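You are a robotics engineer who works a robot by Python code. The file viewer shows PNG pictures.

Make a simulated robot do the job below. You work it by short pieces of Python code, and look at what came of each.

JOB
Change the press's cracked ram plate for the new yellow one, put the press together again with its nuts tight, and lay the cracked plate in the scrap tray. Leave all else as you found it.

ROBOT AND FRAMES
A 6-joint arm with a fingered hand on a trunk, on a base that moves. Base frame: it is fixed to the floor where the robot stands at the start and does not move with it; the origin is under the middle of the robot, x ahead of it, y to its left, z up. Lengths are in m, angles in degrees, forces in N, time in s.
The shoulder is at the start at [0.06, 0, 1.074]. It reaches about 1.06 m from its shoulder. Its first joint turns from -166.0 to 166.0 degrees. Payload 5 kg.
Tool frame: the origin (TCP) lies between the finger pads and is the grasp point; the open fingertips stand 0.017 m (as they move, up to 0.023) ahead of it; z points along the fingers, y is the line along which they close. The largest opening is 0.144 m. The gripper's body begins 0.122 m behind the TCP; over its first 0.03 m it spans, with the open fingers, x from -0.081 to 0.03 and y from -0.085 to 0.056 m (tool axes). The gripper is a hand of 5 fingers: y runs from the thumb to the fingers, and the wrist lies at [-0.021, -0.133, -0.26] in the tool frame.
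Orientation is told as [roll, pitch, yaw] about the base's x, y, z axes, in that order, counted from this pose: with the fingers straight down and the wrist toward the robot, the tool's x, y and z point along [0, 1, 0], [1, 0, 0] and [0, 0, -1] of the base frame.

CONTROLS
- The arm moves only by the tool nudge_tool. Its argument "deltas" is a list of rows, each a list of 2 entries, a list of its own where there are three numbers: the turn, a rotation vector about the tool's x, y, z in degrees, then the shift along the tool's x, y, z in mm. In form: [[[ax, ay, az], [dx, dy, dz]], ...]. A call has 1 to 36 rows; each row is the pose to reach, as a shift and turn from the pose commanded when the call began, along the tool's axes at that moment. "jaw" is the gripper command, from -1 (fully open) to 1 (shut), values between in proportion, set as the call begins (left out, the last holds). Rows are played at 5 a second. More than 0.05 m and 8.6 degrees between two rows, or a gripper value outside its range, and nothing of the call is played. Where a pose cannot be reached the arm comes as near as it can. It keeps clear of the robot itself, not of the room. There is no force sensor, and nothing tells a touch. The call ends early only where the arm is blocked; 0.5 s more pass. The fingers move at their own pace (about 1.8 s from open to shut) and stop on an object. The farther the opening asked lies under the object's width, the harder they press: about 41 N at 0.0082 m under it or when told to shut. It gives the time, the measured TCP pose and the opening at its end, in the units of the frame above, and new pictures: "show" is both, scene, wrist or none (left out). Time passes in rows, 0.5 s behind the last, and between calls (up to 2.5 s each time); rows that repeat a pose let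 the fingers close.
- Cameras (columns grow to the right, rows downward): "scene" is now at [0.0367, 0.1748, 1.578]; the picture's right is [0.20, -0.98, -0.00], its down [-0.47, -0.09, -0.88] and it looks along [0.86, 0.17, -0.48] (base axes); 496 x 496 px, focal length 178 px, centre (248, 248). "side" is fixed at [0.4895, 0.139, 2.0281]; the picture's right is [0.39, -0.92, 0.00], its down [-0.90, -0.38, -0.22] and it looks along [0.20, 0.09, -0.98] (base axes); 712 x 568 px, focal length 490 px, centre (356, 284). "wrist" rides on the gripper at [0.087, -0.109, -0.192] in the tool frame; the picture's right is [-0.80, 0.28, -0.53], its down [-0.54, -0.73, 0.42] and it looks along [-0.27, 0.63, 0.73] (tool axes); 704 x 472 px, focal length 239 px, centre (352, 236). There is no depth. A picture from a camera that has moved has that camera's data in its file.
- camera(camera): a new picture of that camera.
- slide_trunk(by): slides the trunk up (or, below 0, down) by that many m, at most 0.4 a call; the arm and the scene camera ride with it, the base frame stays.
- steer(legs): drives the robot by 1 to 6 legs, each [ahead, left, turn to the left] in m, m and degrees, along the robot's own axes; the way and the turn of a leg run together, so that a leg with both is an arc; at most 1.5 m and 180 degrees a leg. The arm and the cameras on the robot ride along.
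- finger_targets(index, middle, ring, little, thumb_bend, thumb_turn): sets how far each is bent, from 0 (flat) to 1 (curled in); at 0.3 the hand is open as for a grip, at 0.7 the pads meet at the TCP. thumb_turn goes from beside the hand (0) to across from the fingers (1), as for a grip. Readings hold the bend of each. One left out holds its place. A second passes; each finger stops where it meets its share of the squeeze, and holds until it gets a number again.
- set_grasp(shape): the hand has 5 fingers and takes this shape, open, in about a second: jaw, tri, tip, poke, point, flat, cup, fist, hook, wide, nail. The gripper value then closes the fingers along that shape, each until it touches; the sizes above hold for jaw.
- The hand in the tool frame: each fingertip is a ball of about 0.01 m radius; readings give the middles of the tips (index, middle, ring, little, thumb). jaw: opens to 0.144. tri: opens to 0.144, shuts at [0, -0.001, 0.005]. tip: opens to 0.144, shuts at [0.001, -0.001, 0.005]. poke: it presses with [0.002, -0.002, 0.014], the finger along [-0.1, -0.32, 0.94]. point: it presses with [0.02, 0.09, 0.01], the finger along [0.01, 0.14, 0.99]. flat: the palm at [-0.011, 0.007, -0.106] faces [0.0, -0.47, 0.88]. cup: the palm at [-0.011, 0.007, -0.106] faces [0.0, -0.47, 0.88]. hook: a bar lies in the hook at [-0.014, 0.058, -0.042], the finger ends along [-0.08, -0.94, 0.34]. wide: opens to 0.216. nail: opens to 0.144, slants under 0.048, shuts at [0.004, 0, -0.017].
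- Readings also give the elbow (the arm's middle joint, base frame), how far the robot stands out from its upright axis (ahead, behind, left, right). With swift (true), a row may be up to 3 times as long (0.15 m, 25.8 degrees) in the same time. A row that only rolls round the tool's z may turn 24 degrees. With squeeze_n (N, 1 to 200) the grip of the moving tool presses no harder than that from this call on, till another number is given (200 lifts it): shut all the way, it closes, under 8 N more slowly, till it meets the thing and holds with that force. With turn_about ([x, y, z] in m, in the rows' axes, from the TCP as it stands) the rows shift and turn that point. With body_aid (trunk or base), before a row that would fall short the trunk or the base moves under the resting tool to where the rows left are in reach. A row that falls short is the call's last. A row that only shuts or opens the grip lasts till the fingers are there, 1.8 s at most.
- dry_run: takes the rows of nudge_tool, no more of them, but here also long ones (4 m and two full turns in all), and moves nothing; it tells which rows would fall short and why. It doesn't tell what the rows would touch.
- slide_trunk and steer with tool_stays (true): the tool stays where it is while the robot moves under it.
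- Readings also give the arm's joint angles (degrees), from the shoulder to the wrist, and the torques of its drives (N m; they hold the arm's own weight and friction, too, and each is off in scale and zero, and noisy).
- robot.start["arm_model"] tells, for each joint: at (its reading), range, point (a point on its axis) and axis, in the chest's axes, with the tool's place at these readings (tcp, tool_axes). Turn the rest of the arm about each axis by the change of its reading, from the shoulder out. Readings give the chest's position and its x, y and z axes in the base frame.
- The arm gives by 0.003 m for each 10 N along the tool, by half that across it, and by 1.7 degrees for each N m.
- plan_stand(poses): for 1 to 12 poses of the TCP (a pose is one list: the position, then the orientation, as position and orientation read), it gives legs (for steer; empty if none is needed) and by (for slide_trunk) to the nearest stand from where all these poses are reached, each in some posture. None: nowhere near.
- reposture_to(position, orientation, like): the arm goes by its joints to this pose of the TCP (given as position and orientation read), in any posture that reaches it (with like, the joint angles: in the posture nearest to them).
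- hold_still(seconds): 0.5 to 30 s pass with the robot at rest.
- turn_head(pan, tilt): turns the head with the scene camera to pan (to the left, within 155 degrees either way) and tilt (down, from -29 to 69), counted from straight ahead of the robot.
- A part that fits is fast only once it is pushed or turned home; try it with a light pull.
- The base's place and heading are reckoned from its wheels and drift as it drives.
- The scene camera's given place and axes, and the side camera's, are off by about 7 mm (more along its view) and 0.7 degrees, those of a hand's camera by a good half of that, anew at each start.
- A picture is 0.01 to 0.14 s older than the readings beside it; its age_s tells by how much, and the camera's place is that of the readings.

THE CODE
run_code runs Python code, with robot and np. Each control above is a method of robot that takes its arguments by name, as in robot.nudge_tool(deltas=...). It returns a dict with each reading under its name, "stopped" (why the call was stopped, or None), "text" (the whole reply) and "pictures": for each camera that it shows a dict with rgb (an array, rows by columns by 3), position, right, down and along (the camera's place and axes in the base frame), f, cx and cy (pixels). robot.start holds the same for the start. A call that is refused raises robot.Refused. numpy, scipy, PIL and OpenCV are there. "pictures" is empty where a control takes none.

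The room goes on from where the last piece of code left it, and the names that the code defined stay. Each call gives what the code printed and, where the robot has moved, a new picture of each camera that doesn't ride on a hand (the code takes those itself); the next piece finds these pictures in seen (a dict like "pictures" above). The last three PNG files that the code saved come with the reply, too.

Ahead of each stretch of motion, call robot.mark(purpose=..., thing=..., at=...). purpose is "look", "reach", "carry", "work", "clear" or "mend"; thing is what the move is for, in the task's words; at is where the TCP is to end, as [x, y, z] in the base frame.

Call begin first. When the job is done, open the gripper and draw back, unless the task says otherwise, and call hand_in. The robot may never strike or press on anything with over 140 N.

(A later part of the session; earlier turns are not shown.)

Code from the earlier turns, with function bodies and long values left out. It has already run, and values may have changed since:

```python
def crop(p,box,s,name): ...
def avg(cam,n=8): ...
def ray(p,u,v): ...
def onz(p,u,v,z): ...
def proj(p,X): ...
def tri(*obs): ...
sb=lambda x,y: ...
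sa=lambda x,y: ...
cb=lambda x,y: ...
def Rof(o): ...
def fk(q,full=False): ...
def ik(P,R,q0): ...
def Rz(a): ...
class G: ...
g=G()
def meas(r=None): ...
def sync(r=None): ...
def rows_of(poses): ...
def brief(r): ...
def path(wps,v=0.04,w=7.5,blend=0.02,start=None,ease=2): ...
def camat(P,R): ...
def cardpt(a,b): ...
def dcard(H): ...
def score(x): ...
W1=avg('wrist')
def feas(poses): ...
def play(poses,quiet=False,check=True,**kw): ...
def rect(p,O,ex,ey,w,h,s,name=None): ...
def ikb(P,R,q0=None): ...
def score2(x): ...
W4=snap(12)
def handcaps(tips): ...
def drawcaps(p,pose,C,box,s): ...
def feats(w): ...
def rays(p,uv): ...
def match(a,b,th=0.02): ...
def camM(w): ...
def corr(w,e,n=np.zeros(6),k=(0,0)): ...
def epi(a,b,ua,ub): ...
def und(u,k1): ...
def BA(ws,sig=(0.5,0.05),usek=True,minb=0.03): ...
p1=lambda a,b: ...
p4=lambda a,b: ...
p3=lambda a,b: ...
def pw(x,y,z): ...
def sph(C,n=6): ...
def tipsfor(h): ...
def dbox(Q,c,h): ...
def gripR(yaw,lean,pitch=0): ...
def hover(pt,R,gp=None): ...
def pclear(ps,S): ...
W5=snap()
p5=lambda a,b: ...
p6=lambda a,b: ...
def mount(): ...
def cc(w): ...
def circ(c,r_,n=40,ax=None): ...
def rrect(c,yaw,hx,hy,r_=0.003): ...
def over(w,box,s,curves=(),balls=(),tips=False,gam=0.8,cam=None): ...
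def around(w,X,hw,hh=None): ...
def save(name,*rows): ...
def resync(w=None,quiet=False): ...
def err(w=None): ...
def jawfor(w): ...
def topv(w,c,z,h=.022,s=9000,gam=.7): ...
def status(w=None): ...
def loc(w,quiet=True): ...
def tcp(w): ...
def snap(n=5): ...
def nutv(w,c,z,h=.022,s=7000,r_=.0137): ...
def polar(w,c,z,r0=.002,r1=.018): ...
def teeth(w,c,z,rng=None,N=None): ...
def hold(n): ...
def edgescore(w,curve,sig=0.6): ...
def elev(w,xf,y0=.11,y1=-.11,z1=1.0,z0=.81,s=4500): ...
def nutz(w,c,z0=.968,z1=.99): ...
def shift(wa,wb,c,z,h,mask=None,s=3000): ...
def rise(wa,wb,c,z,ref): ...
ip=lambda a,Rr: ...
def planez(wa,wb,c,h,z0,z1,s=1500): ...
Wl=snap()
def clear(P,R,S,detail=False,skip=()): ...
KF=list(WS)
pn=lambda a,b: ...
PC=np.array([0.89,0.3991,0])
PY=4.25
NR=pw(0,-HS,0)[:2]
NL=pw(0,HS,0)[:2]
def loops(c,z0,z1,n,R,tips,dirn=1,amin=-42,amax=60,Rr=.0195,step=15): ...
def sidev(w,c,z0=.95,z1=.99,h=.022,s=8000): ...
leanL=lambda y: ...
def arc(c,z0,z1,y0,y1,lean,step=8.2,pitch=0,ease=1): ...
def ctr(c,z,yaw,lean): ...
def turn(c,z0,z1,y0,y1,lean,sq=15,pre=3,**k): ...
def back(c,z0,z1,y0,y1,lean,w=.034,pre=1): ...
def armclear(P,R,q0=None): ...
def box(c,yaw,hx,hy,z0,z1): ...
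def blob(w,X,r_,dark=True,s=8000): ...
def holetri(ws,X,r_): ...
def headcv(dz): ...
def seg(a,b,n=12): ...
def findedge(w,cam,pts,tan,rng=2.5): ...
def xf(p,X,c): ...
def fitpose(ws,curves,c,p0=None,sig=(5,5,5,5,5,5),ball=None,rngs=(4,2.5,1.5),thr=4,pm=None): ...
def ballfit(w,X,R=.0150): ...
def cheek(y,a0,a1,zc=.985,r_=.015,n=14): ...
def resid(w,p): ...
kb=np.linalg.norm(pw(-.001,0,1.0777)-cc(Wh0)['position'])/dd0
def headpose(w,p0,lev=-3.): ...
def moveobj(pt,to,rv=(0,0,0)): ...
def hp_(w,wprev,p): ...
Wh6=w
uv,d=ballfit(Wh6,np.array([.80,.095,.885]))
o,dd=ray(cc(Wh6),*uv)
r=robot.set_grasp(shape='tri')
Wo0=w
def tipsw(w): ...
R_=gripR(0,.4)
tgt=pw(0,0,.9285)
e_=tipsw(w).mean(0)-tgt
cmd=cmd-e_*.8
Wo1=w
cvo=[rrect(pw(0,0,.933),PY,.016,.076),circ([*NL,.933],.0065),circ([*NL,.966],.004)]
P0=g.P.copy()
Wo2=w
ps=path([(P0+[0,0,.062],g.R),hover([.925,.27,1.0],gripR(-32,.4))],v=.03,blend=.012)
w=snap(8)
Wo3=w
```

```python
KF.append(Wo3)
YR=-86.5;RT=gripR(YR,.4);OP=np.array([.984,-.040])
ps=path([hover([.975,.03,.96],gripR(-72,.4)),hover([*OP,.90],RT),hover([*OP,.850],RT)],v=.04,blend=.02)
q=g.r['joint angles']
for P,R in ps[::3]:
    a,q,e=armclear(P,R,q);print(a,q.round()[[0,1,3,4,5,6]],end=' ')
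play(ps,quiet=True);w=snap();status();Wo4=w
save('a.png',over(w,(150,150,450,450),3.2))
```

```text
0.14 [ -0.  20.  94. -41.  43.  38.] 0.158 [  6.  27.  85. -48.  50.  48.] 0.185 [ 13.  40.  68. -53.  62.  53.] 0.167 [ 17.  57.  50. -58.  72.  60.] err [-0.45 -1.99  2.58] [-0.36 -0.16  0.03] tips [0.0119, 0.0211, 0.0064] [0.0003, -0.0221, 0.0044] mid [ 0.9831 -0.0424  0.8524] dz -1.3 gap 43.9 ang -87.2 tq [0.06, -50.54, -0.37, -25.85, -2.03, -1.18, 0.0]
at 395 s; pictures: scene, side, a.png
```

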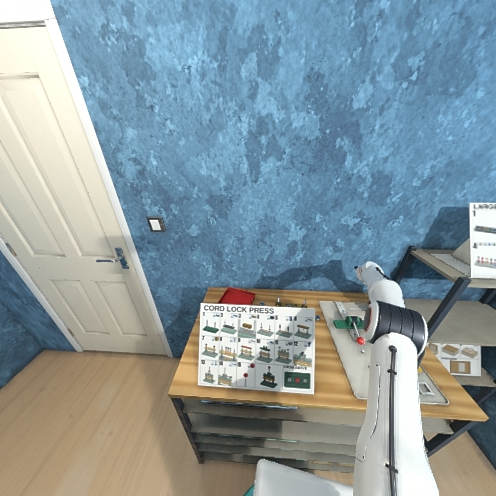

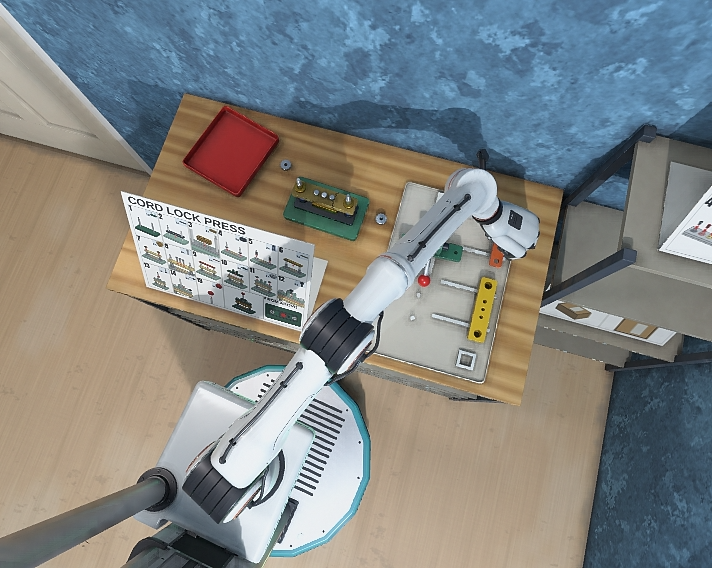

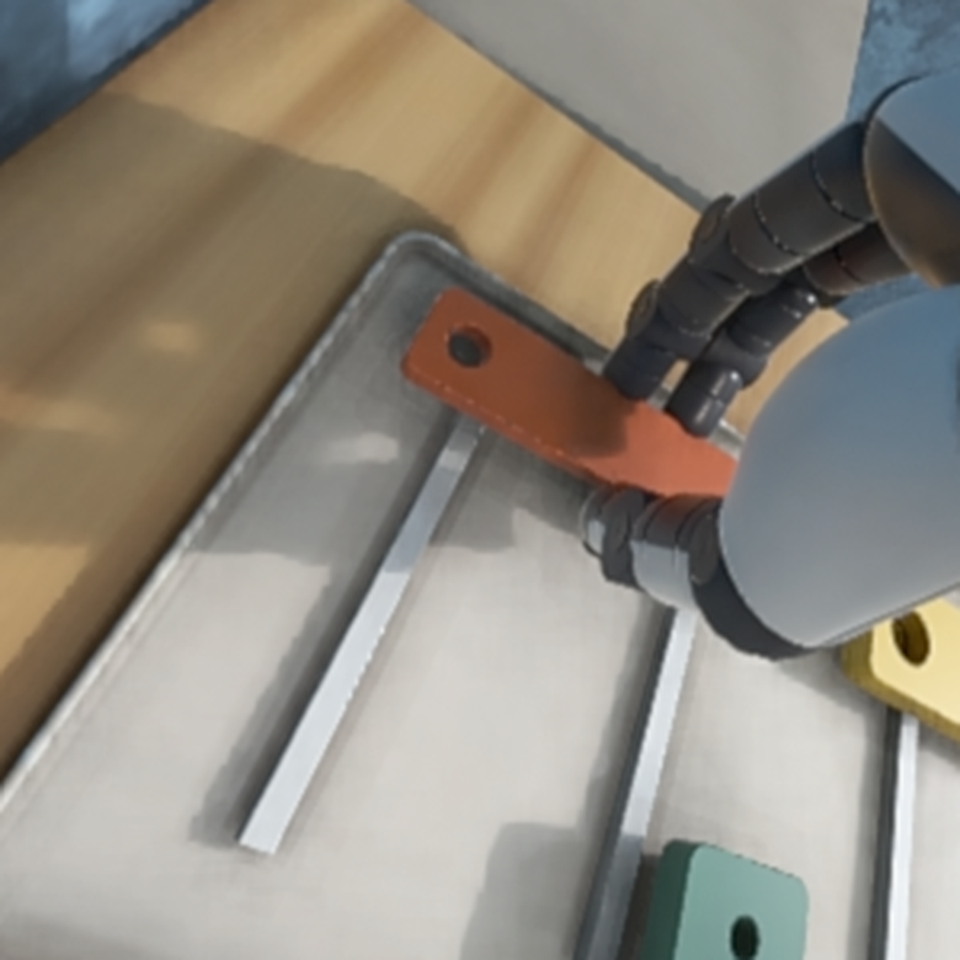

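```python
u,v=150+257/3.2-.5,150+846/3.2-.5
def tv(w,c,h,s,px,py,z): 
    X=np.array([c[0]+h-py/s,c[1]+h-px/s,z]);return (cc(w),*proj(cc(w),X))
print(tri((cc(Wo4),u,v),tv(Wl,(.93,.11),.12,4200,575,193,.846),tv(W4,(.93,.11),.12,2400,335,691-576,.846)))
OP=np.array([.984,-.031])
e_=tipsw(Wo4).mean(0)-np.r_[.984,-.040,.850]
play(path([hover(np.r_[OP,.8372]-e_*[0,1,1]-[0,0,.0007],RT)],v=.006),quiet=True);w=snap();status();Wo5=w
```

```text
(array([1.0144, 0.0818, 0.8338]), [array([-0.5,  0.2]), array([0.1, 0.9]), array([ 0.3, -0.2])])
err [-0.19 -0.44  2.9 ] [-0.4  -0.13  0.15] tips [0.0119, 0.0211, 0.0064] [0.0003, -0.0221, 0.0044] mid [ 0.9835 -0.0294  0.8369] dz -1.0 gap 43.8 ang -86.8 tq [0.24, -48.37, -0.65, -24.98, -1.59, -0.97, 0.04]
at 398 s; pictures: scene, side
```

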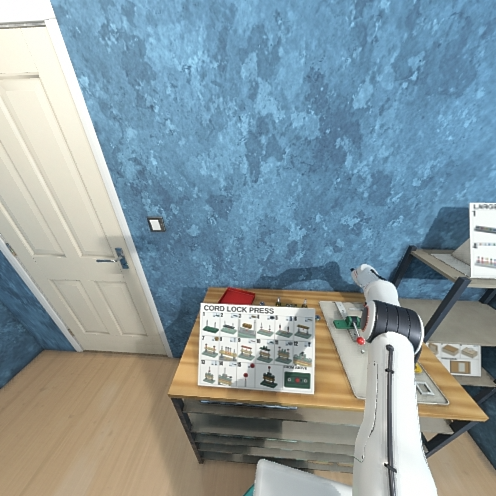

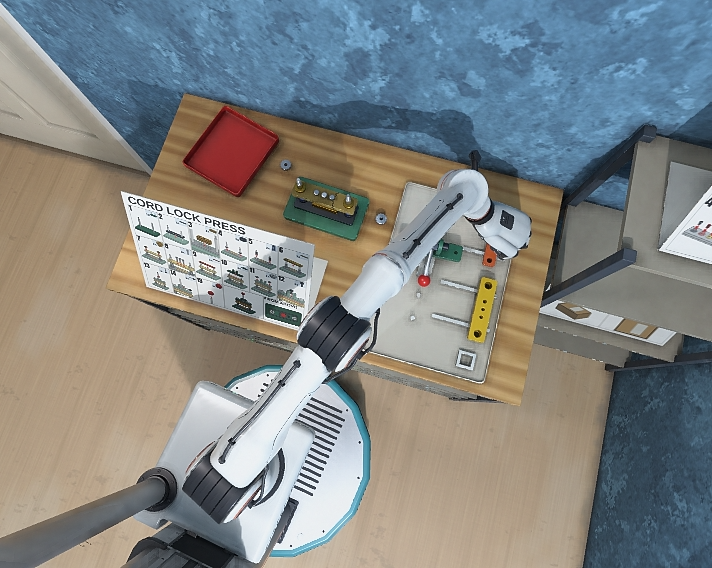

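```python
robot.mark(purpose='clear',thing='orange plate',at=[.984,-.03,.93])
p0=(g.P+[0,0,.0005],g.R)
ps=[p0]*2+path([(g.P+[0,0,.09],g.R)],start=p0,v=.04,ease=1)[:2]
play(ps,jaw=jawfor(.04),quiet=True)
robot.mark(purpose='reach',thing='cracked ram plate',at=pw(0,0,.908).round(4).tolist())
ps=path([(g.P+[0,0,.07],g.R),hover([.92,.27,1.03],gripR(-25,0)),hover(pw(0,0,1.03),gripR(0,.4)),hover(pw(0,0,.965),gripR(0,.4))],v=.045,blend=.03,ease=1)
play(ps,jaw=jawfor(.058),quiet=True);w=snap(8);status();Wr0=w
cvr=[rrect(pw(0,0,.916),PY,.020,.080),circ([*NL,.925],.012)]+[circ(pw(0,y,.925),.006) for y in(-.02,0,.02)]
save('a.png',[over(w,around(w,pw(0,0,.92),90,75),5,cvr,tips=True)],[over(Wo3,around(Wo3,pw(0,0,.92),150,55),3,cvr+[circ([*NR,.925],.012)])])
```

```text
err [0.64 2.11 0.51] [-0.56 -0.01 -0.24] tips [0.012, 0.0388, 0.0057] [0.0006, -0.0403, 0.0037] mid [0.8906 0.401  0.9658] dz -2.1 gap 79.4 ang -0.6 tq [0.74, -31.8, 0.0, -25.38, 0.15, -2.23, -0.06]
at 404 s; pictures: scene, side, a.png
```

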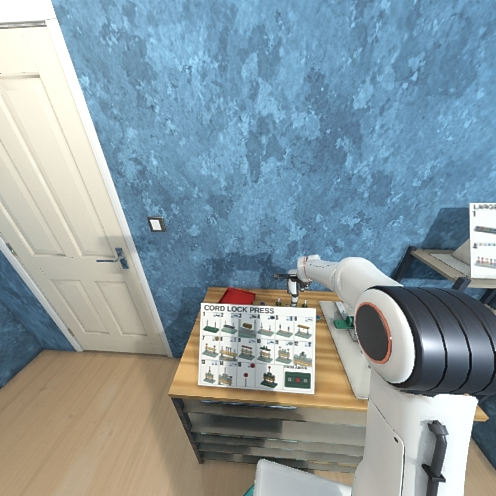

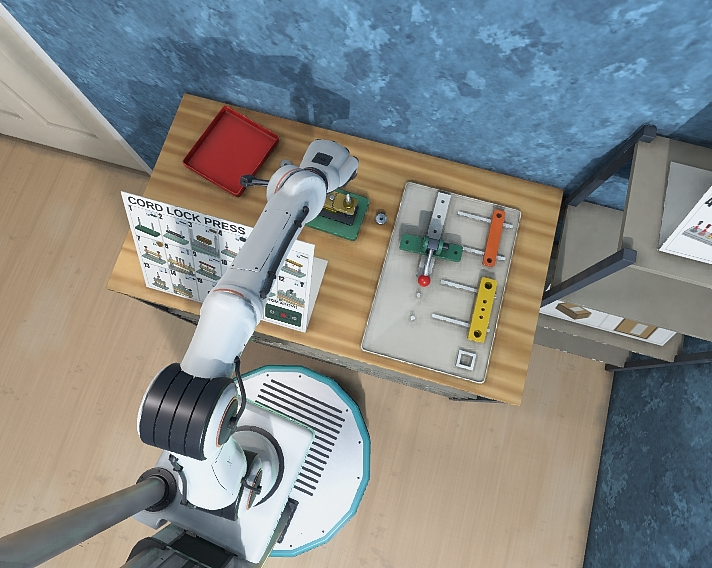

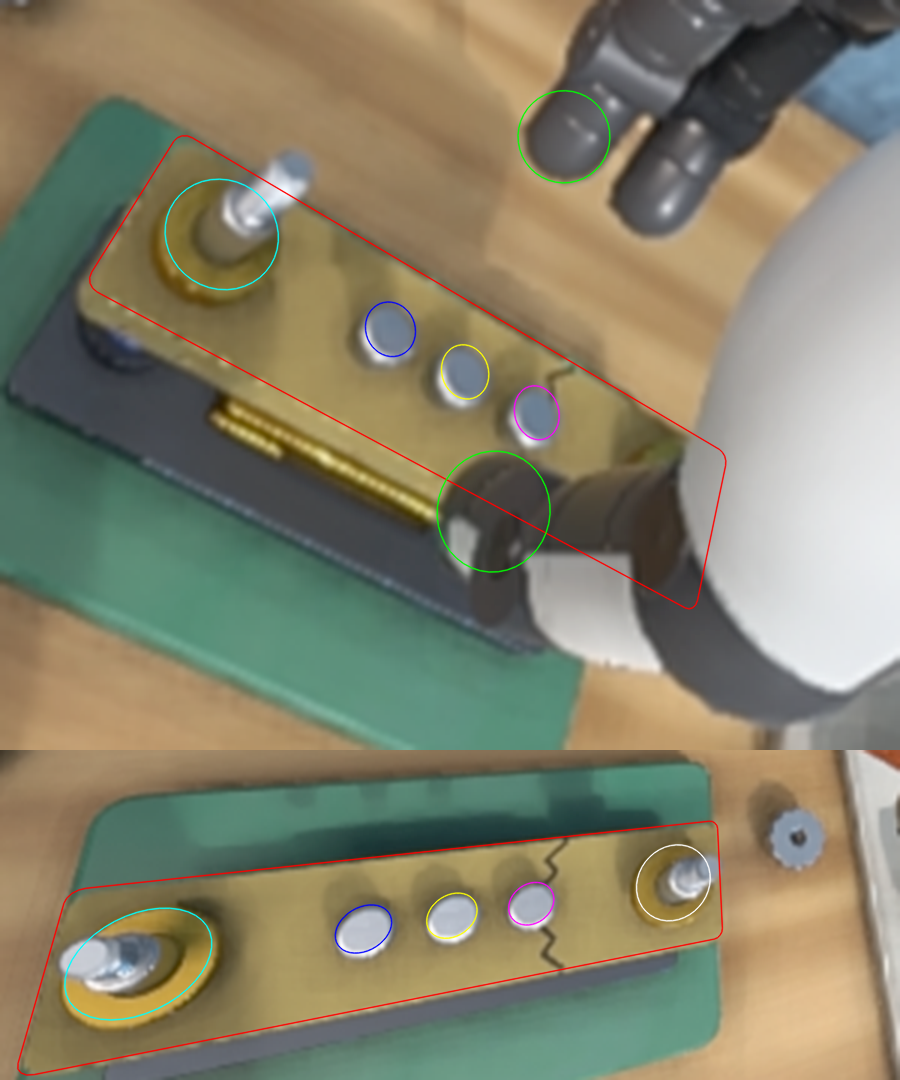

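```python
tgt=pw(0,0,.9045);cmd=tgt+np.array([-.0004,-.001,.001]);R_=gripR(0,.4)
play(path([hover(cmd,R_)],v=.022),quiet=True);w=snap();status();e_=tipsw(w).mean(0)-tgt;print(e_*1000)
cmd=cmd-e_*.8
play([hover(cmd,R_)]*5,jaw=1,squeeze_n=40,quiet=True);w=snap();status();Wr1=w;print(g.r['fingertips'])
robot.mark(purpose='carry',thing='cracked ram plate',at=[.79,.02,.84])
P0=g.P.copy();play([(P0+[0,0,d],g.R) for d in(.002,.005,.008,.011)],quiet=True);w=snap();status();Wr2=w
cvr=[rrect(pw(0,0,.916),PY,.020,.080),circ([*NL,.9237],.013)]+[circ(pw(0,y,.9237),.006) for y in(-.02,0,.02)]
save('a.png',[over(Wr1,(255,190,415,350),3.6,cvr,tips=True),over(Wr2,(255,190,415,350),3.6,[c_+[0,0,.008] for c_ in cvr],tips=True)])
```

```text
err [ 1.28  0.26 -0.56] [-0.53 -0.05 -0.24] tips [0.012, 0.0388, 0.0057] [0.0006, -0.0403, 0.0037] mid [0.8908 0.3982 0.9052] dz -2.0 gap 79.4 ang -0.6 tq [0.21, -33.3, -0.16, -24.07, 0.11, -2.15, -0.07]
[ 0.7946 -0.9355  0.7134]
err [2.48 0.64 3.29] [-0.55 -0.21 -0.3 ] tips [0.0133, 0.0247, 0.0061] [0.0005, -0.03, 0.0047] mid [0.8897 0.3996 0.9079] dz -1.0 gap 55.5 ang 0.3 tq [-0.09, -30.97, -0.38, -19.05, 0.04, -1.39, -0.04]
[[0.0133, 0.0247, 0.0061], [-0.0111, 0.0262, 0.0056], [-0.0351, -0.0096, -0.0797], [-0.0518, -0.0119, -0.0879], [0.0005, -0.03, 0.0047]]
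clock: 407.6
position: [0.9008, 0.4001, 0.9274]
orientation: [-0.1, -1.5, 4.3]
width: 0.0059
shape: tri
bend: [0.73, 0.74, 1.0, 1.0, 0.77, 1.0]
fingertips: [[0.012, 0.0016, -0.0003], [-0.0154, -0.0016, -0.0034], [-0.0356, -0.0092, -0.0907], [-0.0529, -0.0076, -0.0978], [0.0011, 0.018, -0.0107]]
joint angles: [-7.6, 19.9, 0.0, 105.7, -11.7, 18.4, 4.4]
joint torques: [2.24, -28.88, -0.57, -13.77, -0.16, 0.52, -0.12]
elbow: [0.406, 0.323, 1.3917]
joints allow a turn about the tool's z of: [0.0, 0.0]
trunk travel left (down, up): [-0.483, 0.107]
robot x, y, heading: [0.1887, 0.304, -0.4]
stands out: [0.774, 0.319, 0.319, 0.319]
chest position: [0.1921, 0.3042, 1.0727]
chest axes: [[1.0, -0.0049, -0.0019], [0.0049, 1.0, -0.001], [0.0019, 0.001, 1.0]]
head pan, tilt: [11.3, 28.6]
stopped in row 2: the arm was blocked; the commanded pose is now the measured one
t 407.6 pos [0.9008 0.4001 0.9274] ori [-0.1, -1.5, 4.3] w 0.0059 err mm [11.3  1.7  6.5] deg [-0.4 -1.5  0. ] stop stopped in row 2: the arm was blocked; the commanded pose is now the measured one
Traceback (most recent call last):
  File "code85", line 7, in <module>
    P0=g.P.copy();play([(P0+[0,0,d],g.R) for d in(.002,.005,.008,.011)],quiet=True);w=snap();status();Wr2=w
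                  ~~~~^^^^^^^^^^^^^^^^^^^^^^^^^^^^^^^^^^^^^^^^^^^^^^^^^^^^^^^^^^^^^
  File "code10", line 11, in play
    r=_play0(poses,quiet=quiet,**kw)
  File "code5", line 24, in play
    print(r['text']); brief(r); sync(); raise RuntimeError('stopped')
                                        ^^^^^^^^^^^^^^^^^^^^^^^^^^^^^
RuntimeError: stopped
at 408 s; pictures: scene, side
```

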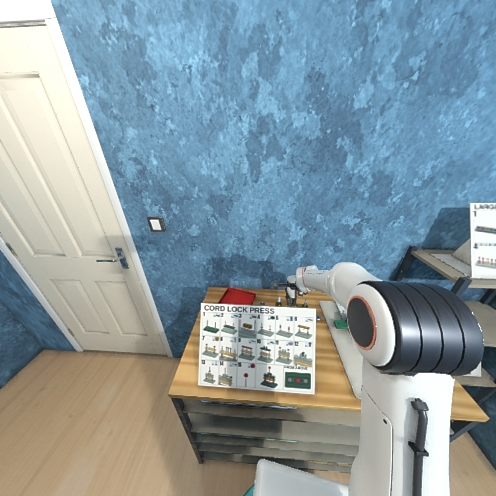

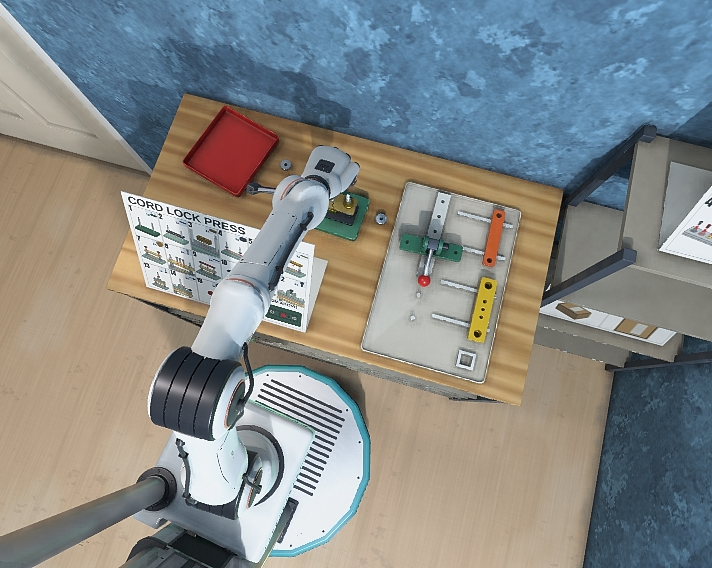

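```python
w=snap(8);status();print(g.r['fingertips']);Wr2=w
P_,R_m=tcp(w);print((P_+np.array(g.r['fingertips'])@R_m.T-PC)@Rz(PY))
cvr=[rrect(pw(0,0,.916),PY,.020,.080),circ([*NL,.9237],.013)]+[circ(pw(0,y,.9237),.006) for y in(-.02,0,.02)]
save('a.png',[over(Wr1,(255,200,415,370),3.6,cvr,tips=True),over(Wr2,(255,200,415,370),3.6,cvr,tips=True)],[over(Wr1,(310,245,390,340),7,cvr),over(Wr2,(310,255,390,350),7,cvr)])
```

```text
err [ 1.37 -3.08  4.37] [-0.15  0.12 -0.32] tips [0.012, 0.0016, -0.0003] [0.0011, 0.018, -0.0107] mid [0.911  0.3974 0.9383] dz -9.3 gap 20.3 ang -171.2 tq [2.24, -28.88, -0.57, -13.77, -0.16, 0.52, -0.12]
[[0.012, 0.0016, -0.0003], [-0.0154, -0.0016, -0.0034], [-0.0356, -0.0092, -0.0907], [-0.0529, -0.0076, -0.0978], [0.0011, 0.018, -0.0107]]
[[ 0.0136  0.009   0.9321]
 [ 0.0102 -0.0184  0.9352]
 [ 0.0004 -0.0381  1.0224]
 [ 0.0018 -0.0554  1.0296]
 [ 0.0297 -0.0019  0.9429]]
at 413 s; pictures: a.png
```

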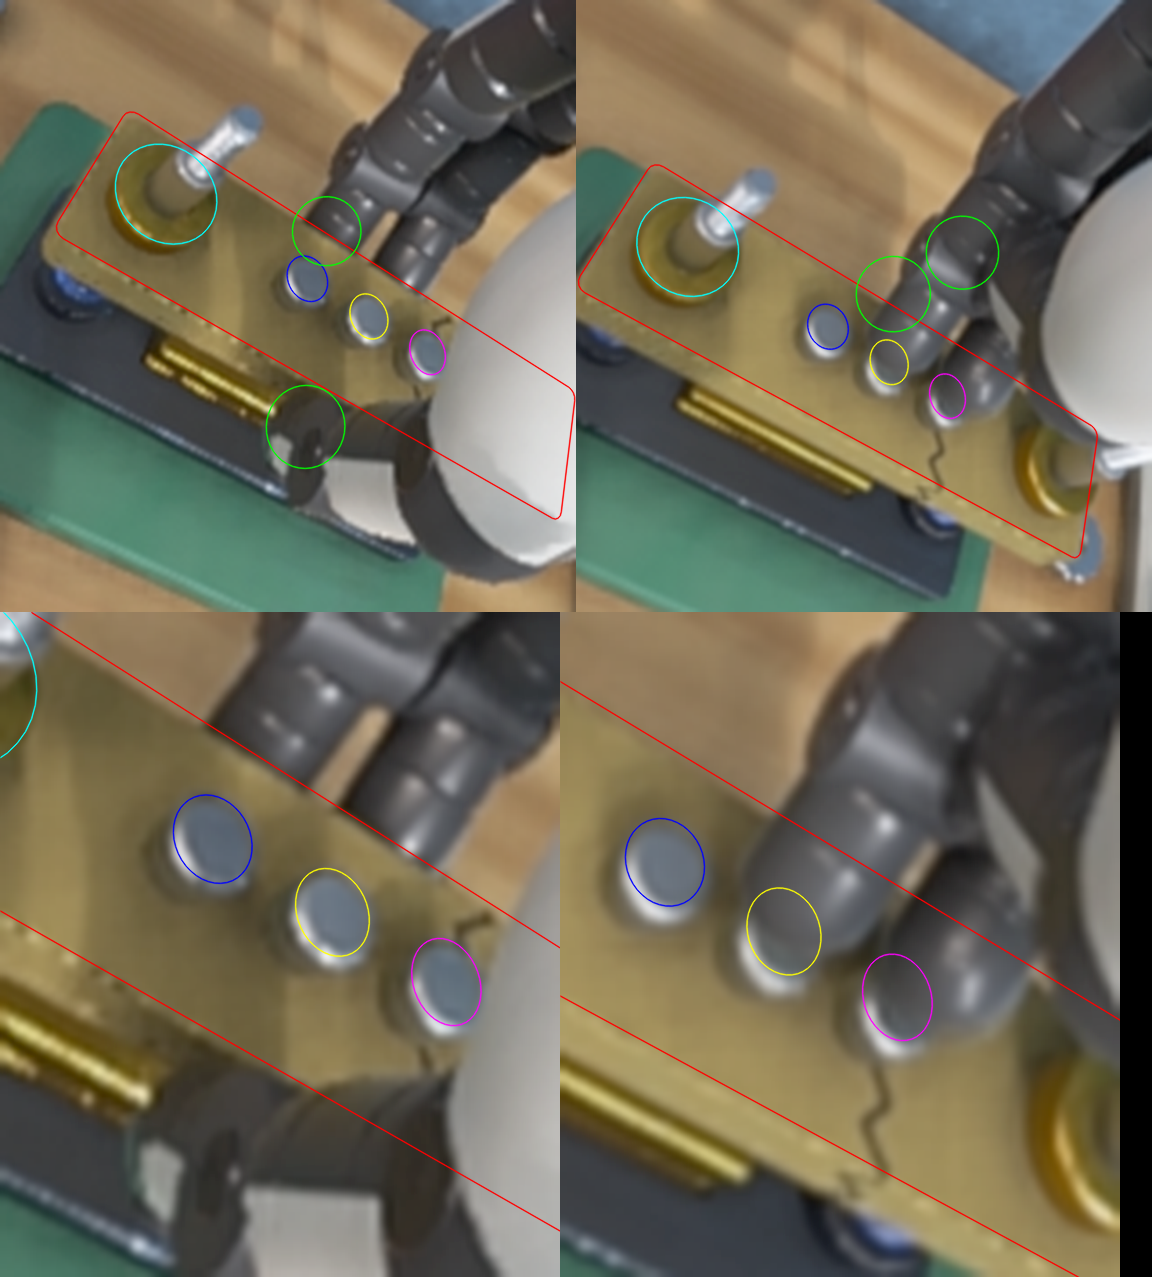

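```python
robot.mark(purpose='mend',thing='cracked ram plate',at=pw(0,0,.96).round(4).tolist())
sync();R_=gripR(0,.4)
play([(g.P+[-.002,0,.008],g.R),(g.P+[-.005,0,.02],g.R)],jaw=1,squeeze_n=6,quiet=True);print(g.r['fingertips'],g.r['joint torques'])
ps=path([hover(pw(0,0,.95),R_)],v=.005)
play(ps+[ps[-1]]*2,jaw=jawfor(.058),quiet=True);w=snap(8);status();Wr3=w;print(g.r['fingertips'],g.r['bend'])
save('a.png',over(w,around(w,pw(0,0,.92),90,75),5,cvr,tips=True))
```

```text
[[0.0111, -0.0026, 0.0019], [-0.0137, -0.0117, -0.0044], [-0.036, -0.0056, -0.0934], [-0.0527, -0.0068, -0.101], [0.0014, 0.0256, -0.012]] [1.04, -32.9, -0.46, -24.42, 0.19, -2.04, -0.12]
err [-3.15 -0.5  -1.58] [ 0.15  0.46 -0.4 ] tips [0.0097, -0.0007, -0.0042] [0.001, 0.026, -0.0168] mid [0.8977 0.3981 0.9663] dz -7.4 gap 32.6 ang -174.9 tq [0.34, -32.47, -0.64, -24.82, 0.08, -2.09, -0.05]
[[0.0097, -0.0007, -0.0042], [-0.0139, -0.0105, -0.0142], [-0.036, -0.0096, -0.0786], [-0.0518, -0.0116, -0.0877], [0.001, 0.026, -0.0168]] [0.74, 0.77, 0.95, 0.96, 0.81, 1.0]
at 420 s; pictures: scene, side, a.png
```

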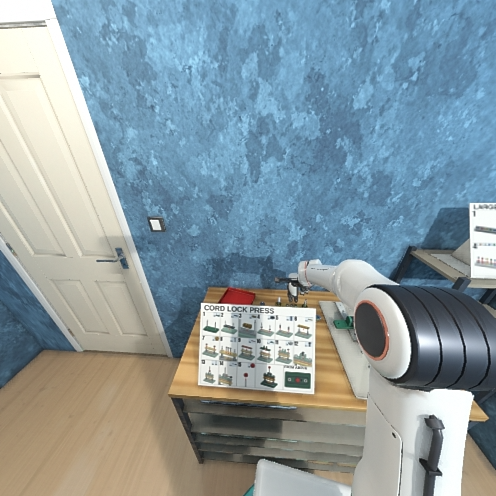

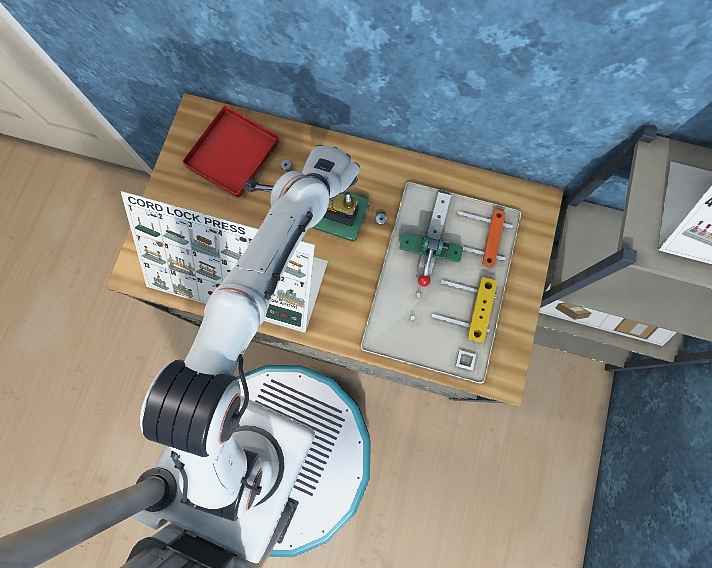

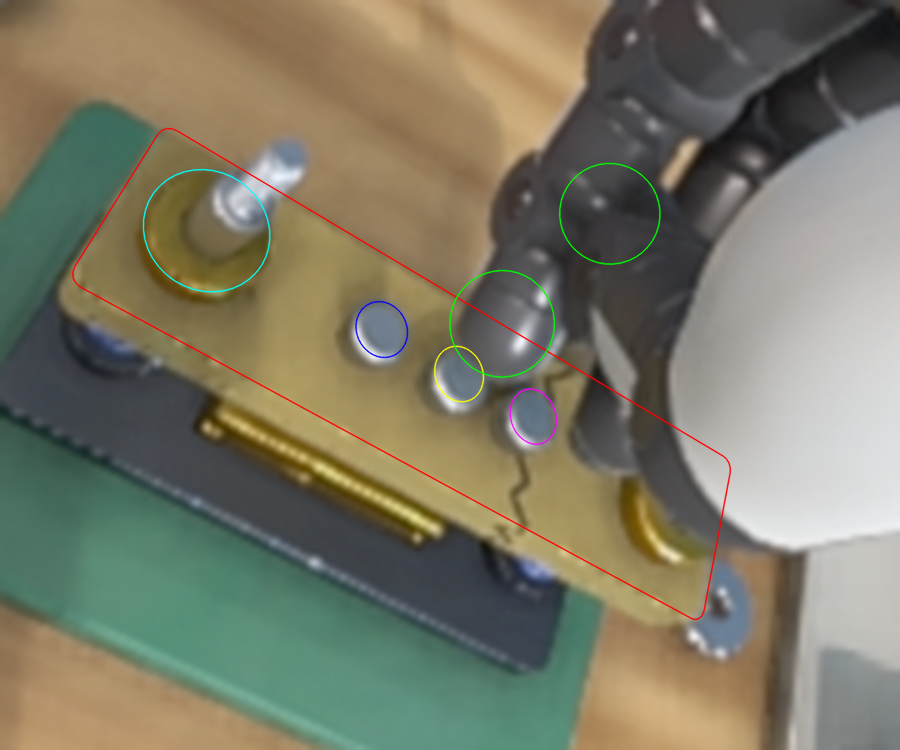

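```python
r=robot.set_grasp(shape='tri');g.r=r;print(r['text'])
```

```text
clock: 422.6
position: [0.8863, 0.3972, 0.9538]
orientation: [0.5, 0.4, 3.8]
width: 0.0065
shape: tri
bend: [0.64, 0.76, 0.95, 0.96, 0.81, 1.0]
fingertips: [[0.0128, 0.018, 0.0063], [-0.0146, -0.0075, -0.0103], [-0.036, -0.0096, -0.0786], [-0.0518, -0.0116, -0.0877], [0.0001, 0.0289, -0.0146]]
joint angles: [-7.3, 17.0, 0.0, 105.1, -10.1, 24.6, 0.1]
joint torques: [0.67, -32.81, -0.62, -24.81, 0.12, -2.08, -0.07]
elbow: [0.3902, 0.3188, 1.401]
trunk travel left (down, up): [-0.483, 0.107]
robot x, y, heading: [0.1884, 0.3039, -0.4]
stands out: [0.762, 0.319, 0.319, 0.319]
chest position: [0.192, 0.3027, 1.073]
chest axes: [[1.0, -0.0052, -0.0012], [0.0052, 1.0, -0.0006], [0.0012, 0.0006, 1.0]]
head pan, tilt: [11.3, 28.6]
at 423 s; pictures: scene, side
```

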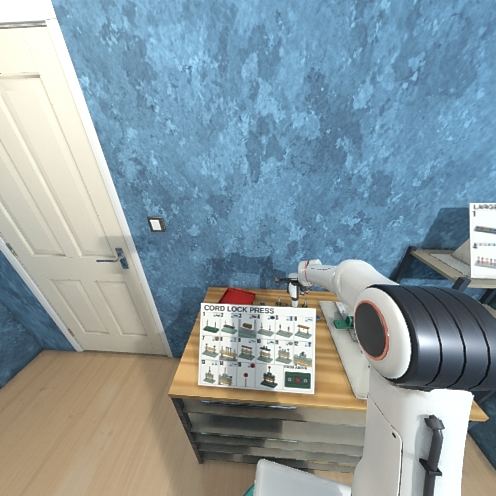

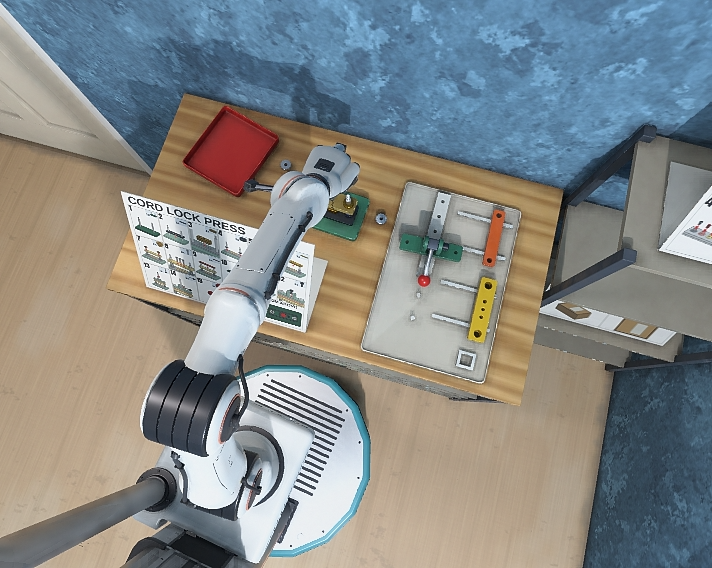

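```python
w=snap(8);Cx=avg('scene',6)
save('a.png',[over(w,(330,170,480,330),5,tips=True,gam=.55),over(Cx,(275,255,320,315),9)])
```

```text
at 423 s; pictures: a.png
```

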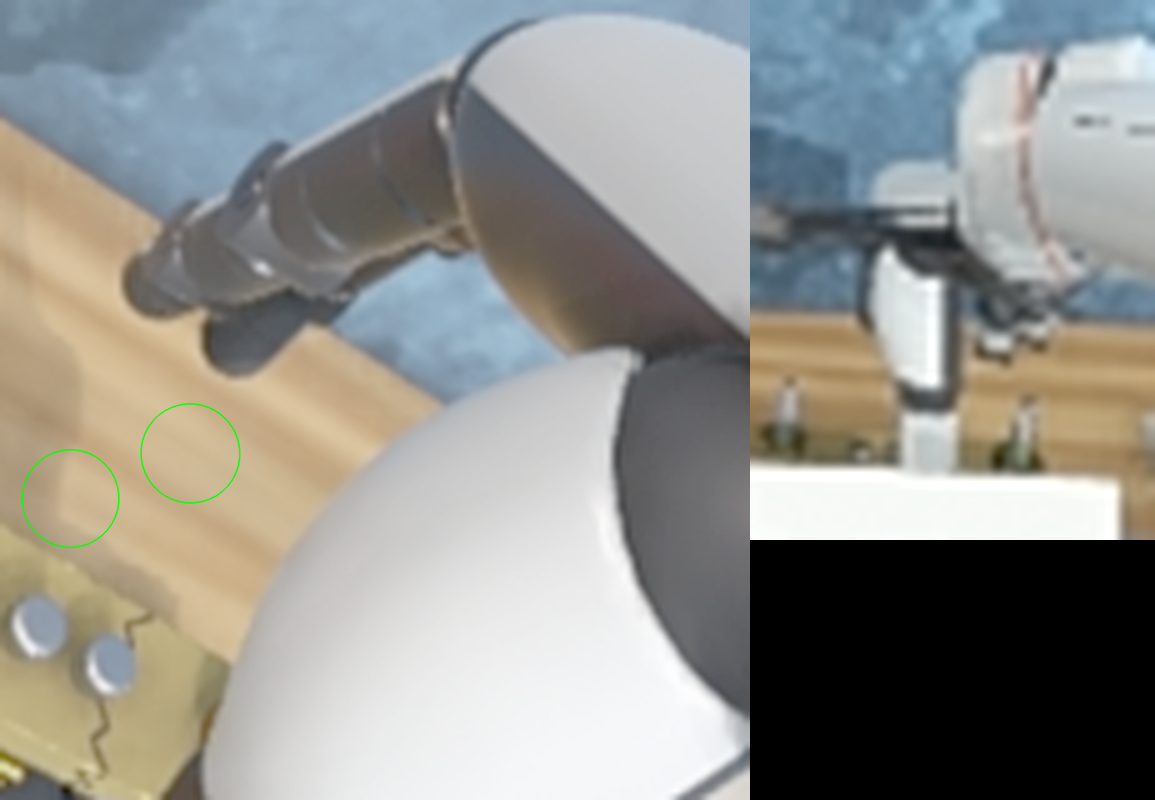

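```python
resync(Wr3)
R_=gripR(0,.4,-1.5);tgt=pw(0,0,.9010);cmd=tgt.copy()
play(path([hover(cmd,R_)],v=.012),jaw=jawfor(.054),squeeze_n=24,quiet=True);w=snap();status();e_=tipsw(w).mean(0)-tgt;print(e_*1000,g.r['fingertips'])
cmd=cmd-e_*.9
play([hover(cmd,R_)]*6,jaw=1,squeeze_n=24,quiet=True);w=snap();status();Wr1=w;print(g.r['fingertips'])
save('a.png',over(Wr1,(255,200,415,370),5,cvr,tips=True))
```

```text
resync mm [-3.15 -0.5  -1.58] deg [ 0.15  0.46 -0.4 ]
err [ 0.6  -1.41  1.77] [-0.43  0.21  0.08] tips [0.0124, 0.0356, 0.0052] [0.0001, -0.0382, 0.0034] mid [0.8903 0.3971 0.9037] dz 0.3 gap 74.8 ang -0.2 tq [0.44, -31.32, -0.33, -21.18, 0.15, -2.01, 0.01]
[ 0.3067 -2.0489  2.7072] [[0.0124, 0.0356, 0.0052], [-0.0129, 0.0376, 0.0042], [-0.036, -0.0096, -0.0786], [-0.0518, -0.0116, -0.0877], [0.0001, -0.0382, 0.0034]]
err [ 3.22 -2.54 24.21] [-0.39 -1.26 -0.17] tips [0.0104, 0.0106, 0.0005] [0.0012, -0.0046, -0.0042] mid [0.8967 0.3981 0.9301] dz -3.4 gap 16.8 ang -8.9 tq [0.73, -0.71, -0.62, -4.39, -0.2, -0.59, -0.6]
[[0.0104, 0.0106, 0.0005], [-0.013, 0.0123, -0.0006], [-0.0352, -0.0101, -0.0906], [-0.0527, -0.0093, -0.0975], [0.0012, -0.0046, -0.0042]]
at 429 s; pictures: scene, side, a.png
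```

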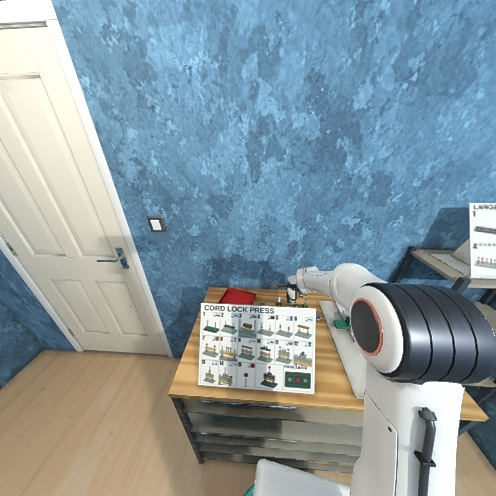

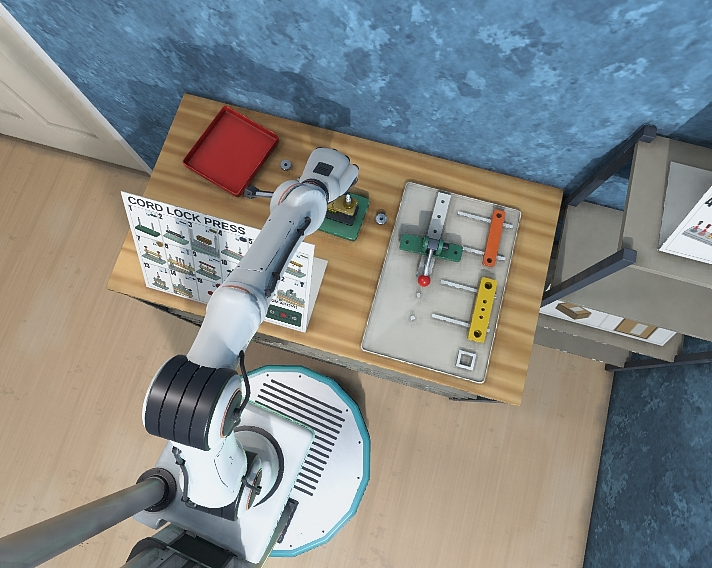

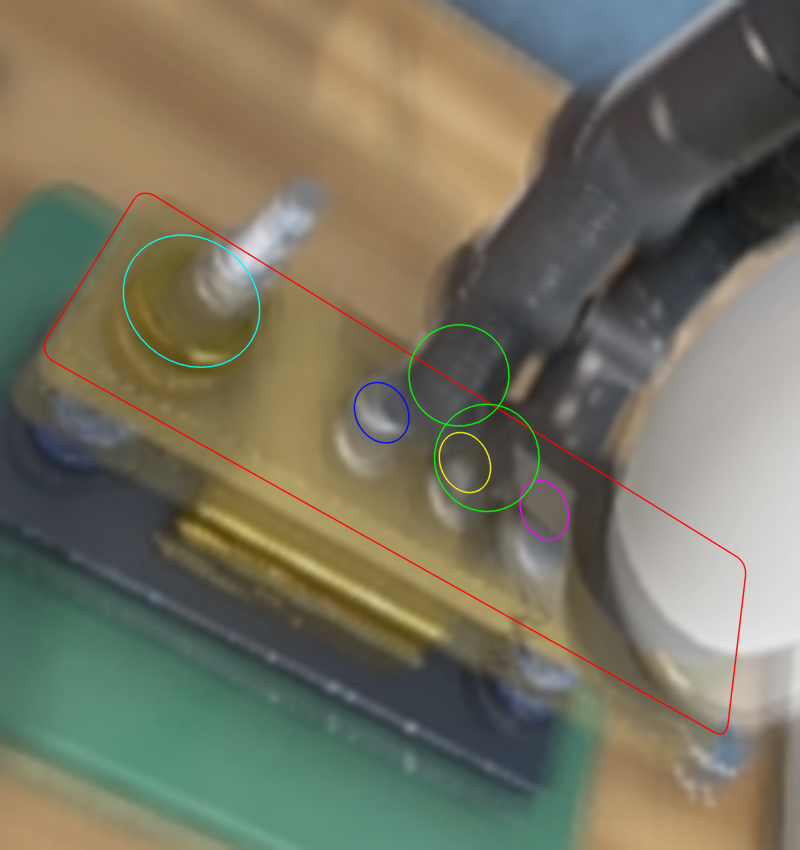

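```python
P0=g.P.copy()
play([(P0+[0,0,.025],g.R),(P0+[0,0,.04],g.R),(P0+[0,0,.05],g.R),(P0+[0,0,.05],g.R),(P0+[0,0,.05],g.R)],jaw=jawfor(.058),quiet=True,check=False);print(g.r['text'])
w=snap(8);status()
save('a.png',over(w,around(w,pw(0,0,.92),100,80),4.5,cvr,tips=True))
```

```text
clock: 433.7
position: [0.8921, 0.3976, 0.976]
orientation: [-0.2, -2.2, 4.1]
width: 0.0227
shape: tri
bend: [0.73, 0.74, 0.95, 0.96, 0.8, 1.0]
fingertips: [[0.0112, 0.0038, -0.0016], [-0.0138, 0.0019, -0.0095], [-0.0348, -0.0103, -0.0786], [-0.0516, -0.0115, -0.088], [0.0005, 0.0136, -0.0113]]
joint angles: [-7.7, 14.9, 0.0, 105.5, -12.3, 23.7, 2.3]
joint torques: [1.05, -31.77, -0.77, -24.46, 0.07, -2.25, -0.06]
elbow: [0.3764, 0.3195, 1.406]
joints allow a turn about the tool's z of: [0.0, 0.0]
trunk travel left (down, up): [-0.483, 0.107]
robot x, y, heading: [0.1885, 0.3039, -0.4]
stands out: [0.773, 0.319, 0.319, 0.319]
chest position: [0.1916, 0.304, 1.0747]
chest axes: [[1.0, -0.0052, -0.0011], [0.0052, 1.0, -0.0006], [0.0011, 0.0006, 1.0]]
head pan, tilt: [11.3, 28.6]
err [ 2.27 -1.62 22.02] [-0.53 -0.78 -0.18] tips [0.0112, 0.0038, -0.0016] [0.0005, 0.0136, -0.0113] mid [0.9003 0.399  0.9843] dz -6.2 gap 12.3 ang -170.3 tq [1.05, -31.77, -0.77, -24.46, 0.07, -2.25, -0.06]
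at 436 s; pictures: scene, side, a.png
```

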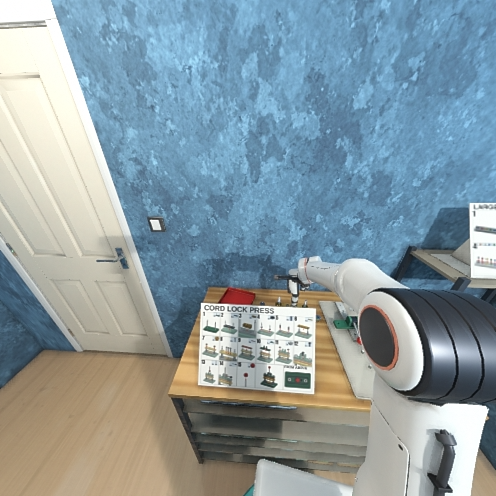

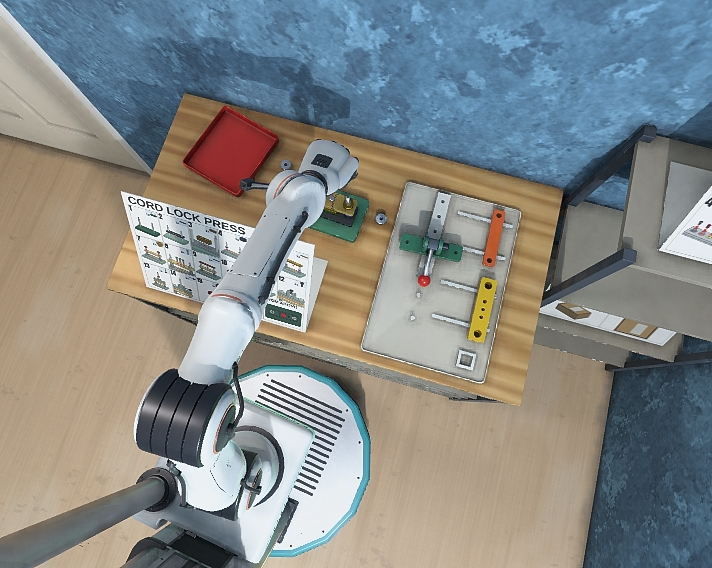

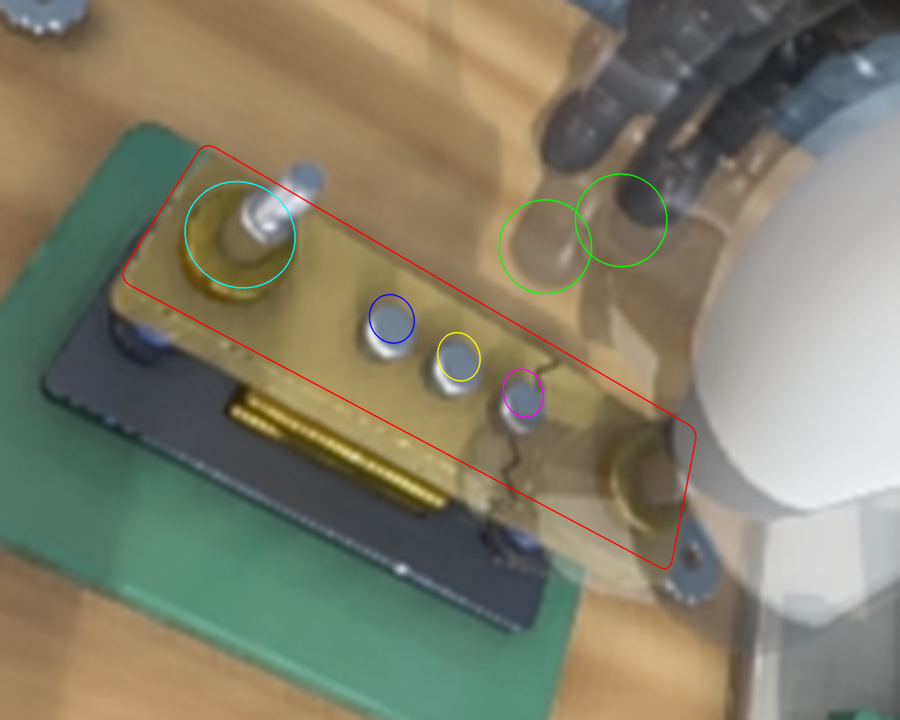

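```python
r=robot.hold_still(seconds=.5);g.r=r;w=snap(8);Wr4=w;resync();print(r['fingertips'],r['bend'],r['width'])
baseE=[seg(pw(-.058,-.08,.826),pw(-.058,.08,.826)),seg(pw(-.04,.099,.83),pw(.04,.099,.83))]
cvb=[rrect(pw(0,0,.8415),PY,.058,.099,.008),rrect(pw(0,0,.849),PY,.026,.08,.004),circ([*NL,.966],.004)]
save('a.png',[over(w_,around(w_,pw(0,.02,.90),80,85),3.6,cvr+cvb,tips=True) for w_ in (Wr0,w)])
for P_,R__,r_ in g.log[-9:]: print(r_['clock'],((np.array(r_['position'])-P_)*1000).round(1),r_['joint torques'],r_['width'],r_['bend'])
```

```text
resync mm [ 2.23 -1.58 21.96] deg [-0.53 -0.79 -0.18]
[[0.0135, 0.0384, 0.0058], [-0.013, 0.0393, 0.0055], [-0.0348, -0.0103, -0.0786], [-0.0516, -0.0115, -0.088], [0.0003, -0.04, 0.0056]] [0.54, 0.54, 0.95, 0.96, 0.55, 1.0] 0.0549
403.8 [0.6 1.2 0.6] [0.74, -31.8, 0.0, -25.38, 0.15, -2.23, -0.06] 0.0571 [0.54, 0.54, 0.95, 0.96, 0.55, 1.0]
405.3 [ 1.   0.2 -0.1] [0.21, -33.3, -0.16, -24.07, 0.11, -2.15, -0.07] 0.0571 [0.54, 0.54, 0.95, 0.96, 0.55, 1.0]
406.7 [2.  0.1 3.4] [-0.09, -30.97, -0.38, -19.05, 0.04, -1.39, -0.04] 0.0329 [0.61, 0.61, 0.95, 0.96, 0.6, 1.0]
407.6 [11.3  1.7  6.5] [2.24, -28.88, -0.57, -13.77, -0.16, 0.52, -0.12] 0.0059 [0.73, 0.74, 1.0, 1.0, 0.77, 1.0]
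414.9 [-3.4 -0.7 -2.3] [1.04, -32.9, -0.46, -24.42, 0.19, -2.04, -0.12] 0.0 [0.73, 0.75, 1.0, 1.0, 0.82, 1.0]
416.6 [-4.1 -1.5 -1. ] [0.34, -32.47, -0.64, -24.82, 0.08, -2.09, -0.05] 0.0151 [0.74, 0.77, 0.95, 0.96, 0.81, 1.0]
425.0 [-0.  -2.4  2.2] [0.44, -31.32, -0.33, -21.18, 0.15, -2.01, 0.01] 0.056 [0.56, 0.55, 0.95, 0.96, 0.55, 1.0]
426.9 [-0.7  0.1 22.1] [0.73, -0.71, -0.62, -4.39, -0.2, -0.59, -0.6] 0.0278 [0.71, 0.7, 1.0, 1.0, 0.83, 1.0]
433.7 [ 2.  -2.8 22.4] [1.05, -31.77, -0.77, -24.46, 0.07, -2.25, -0.06] 0.0227 [0.73, 0.74, 0.95, 0.96, 0.8, 1.0]
at 436 s; pictures: scene, side, a.png
```

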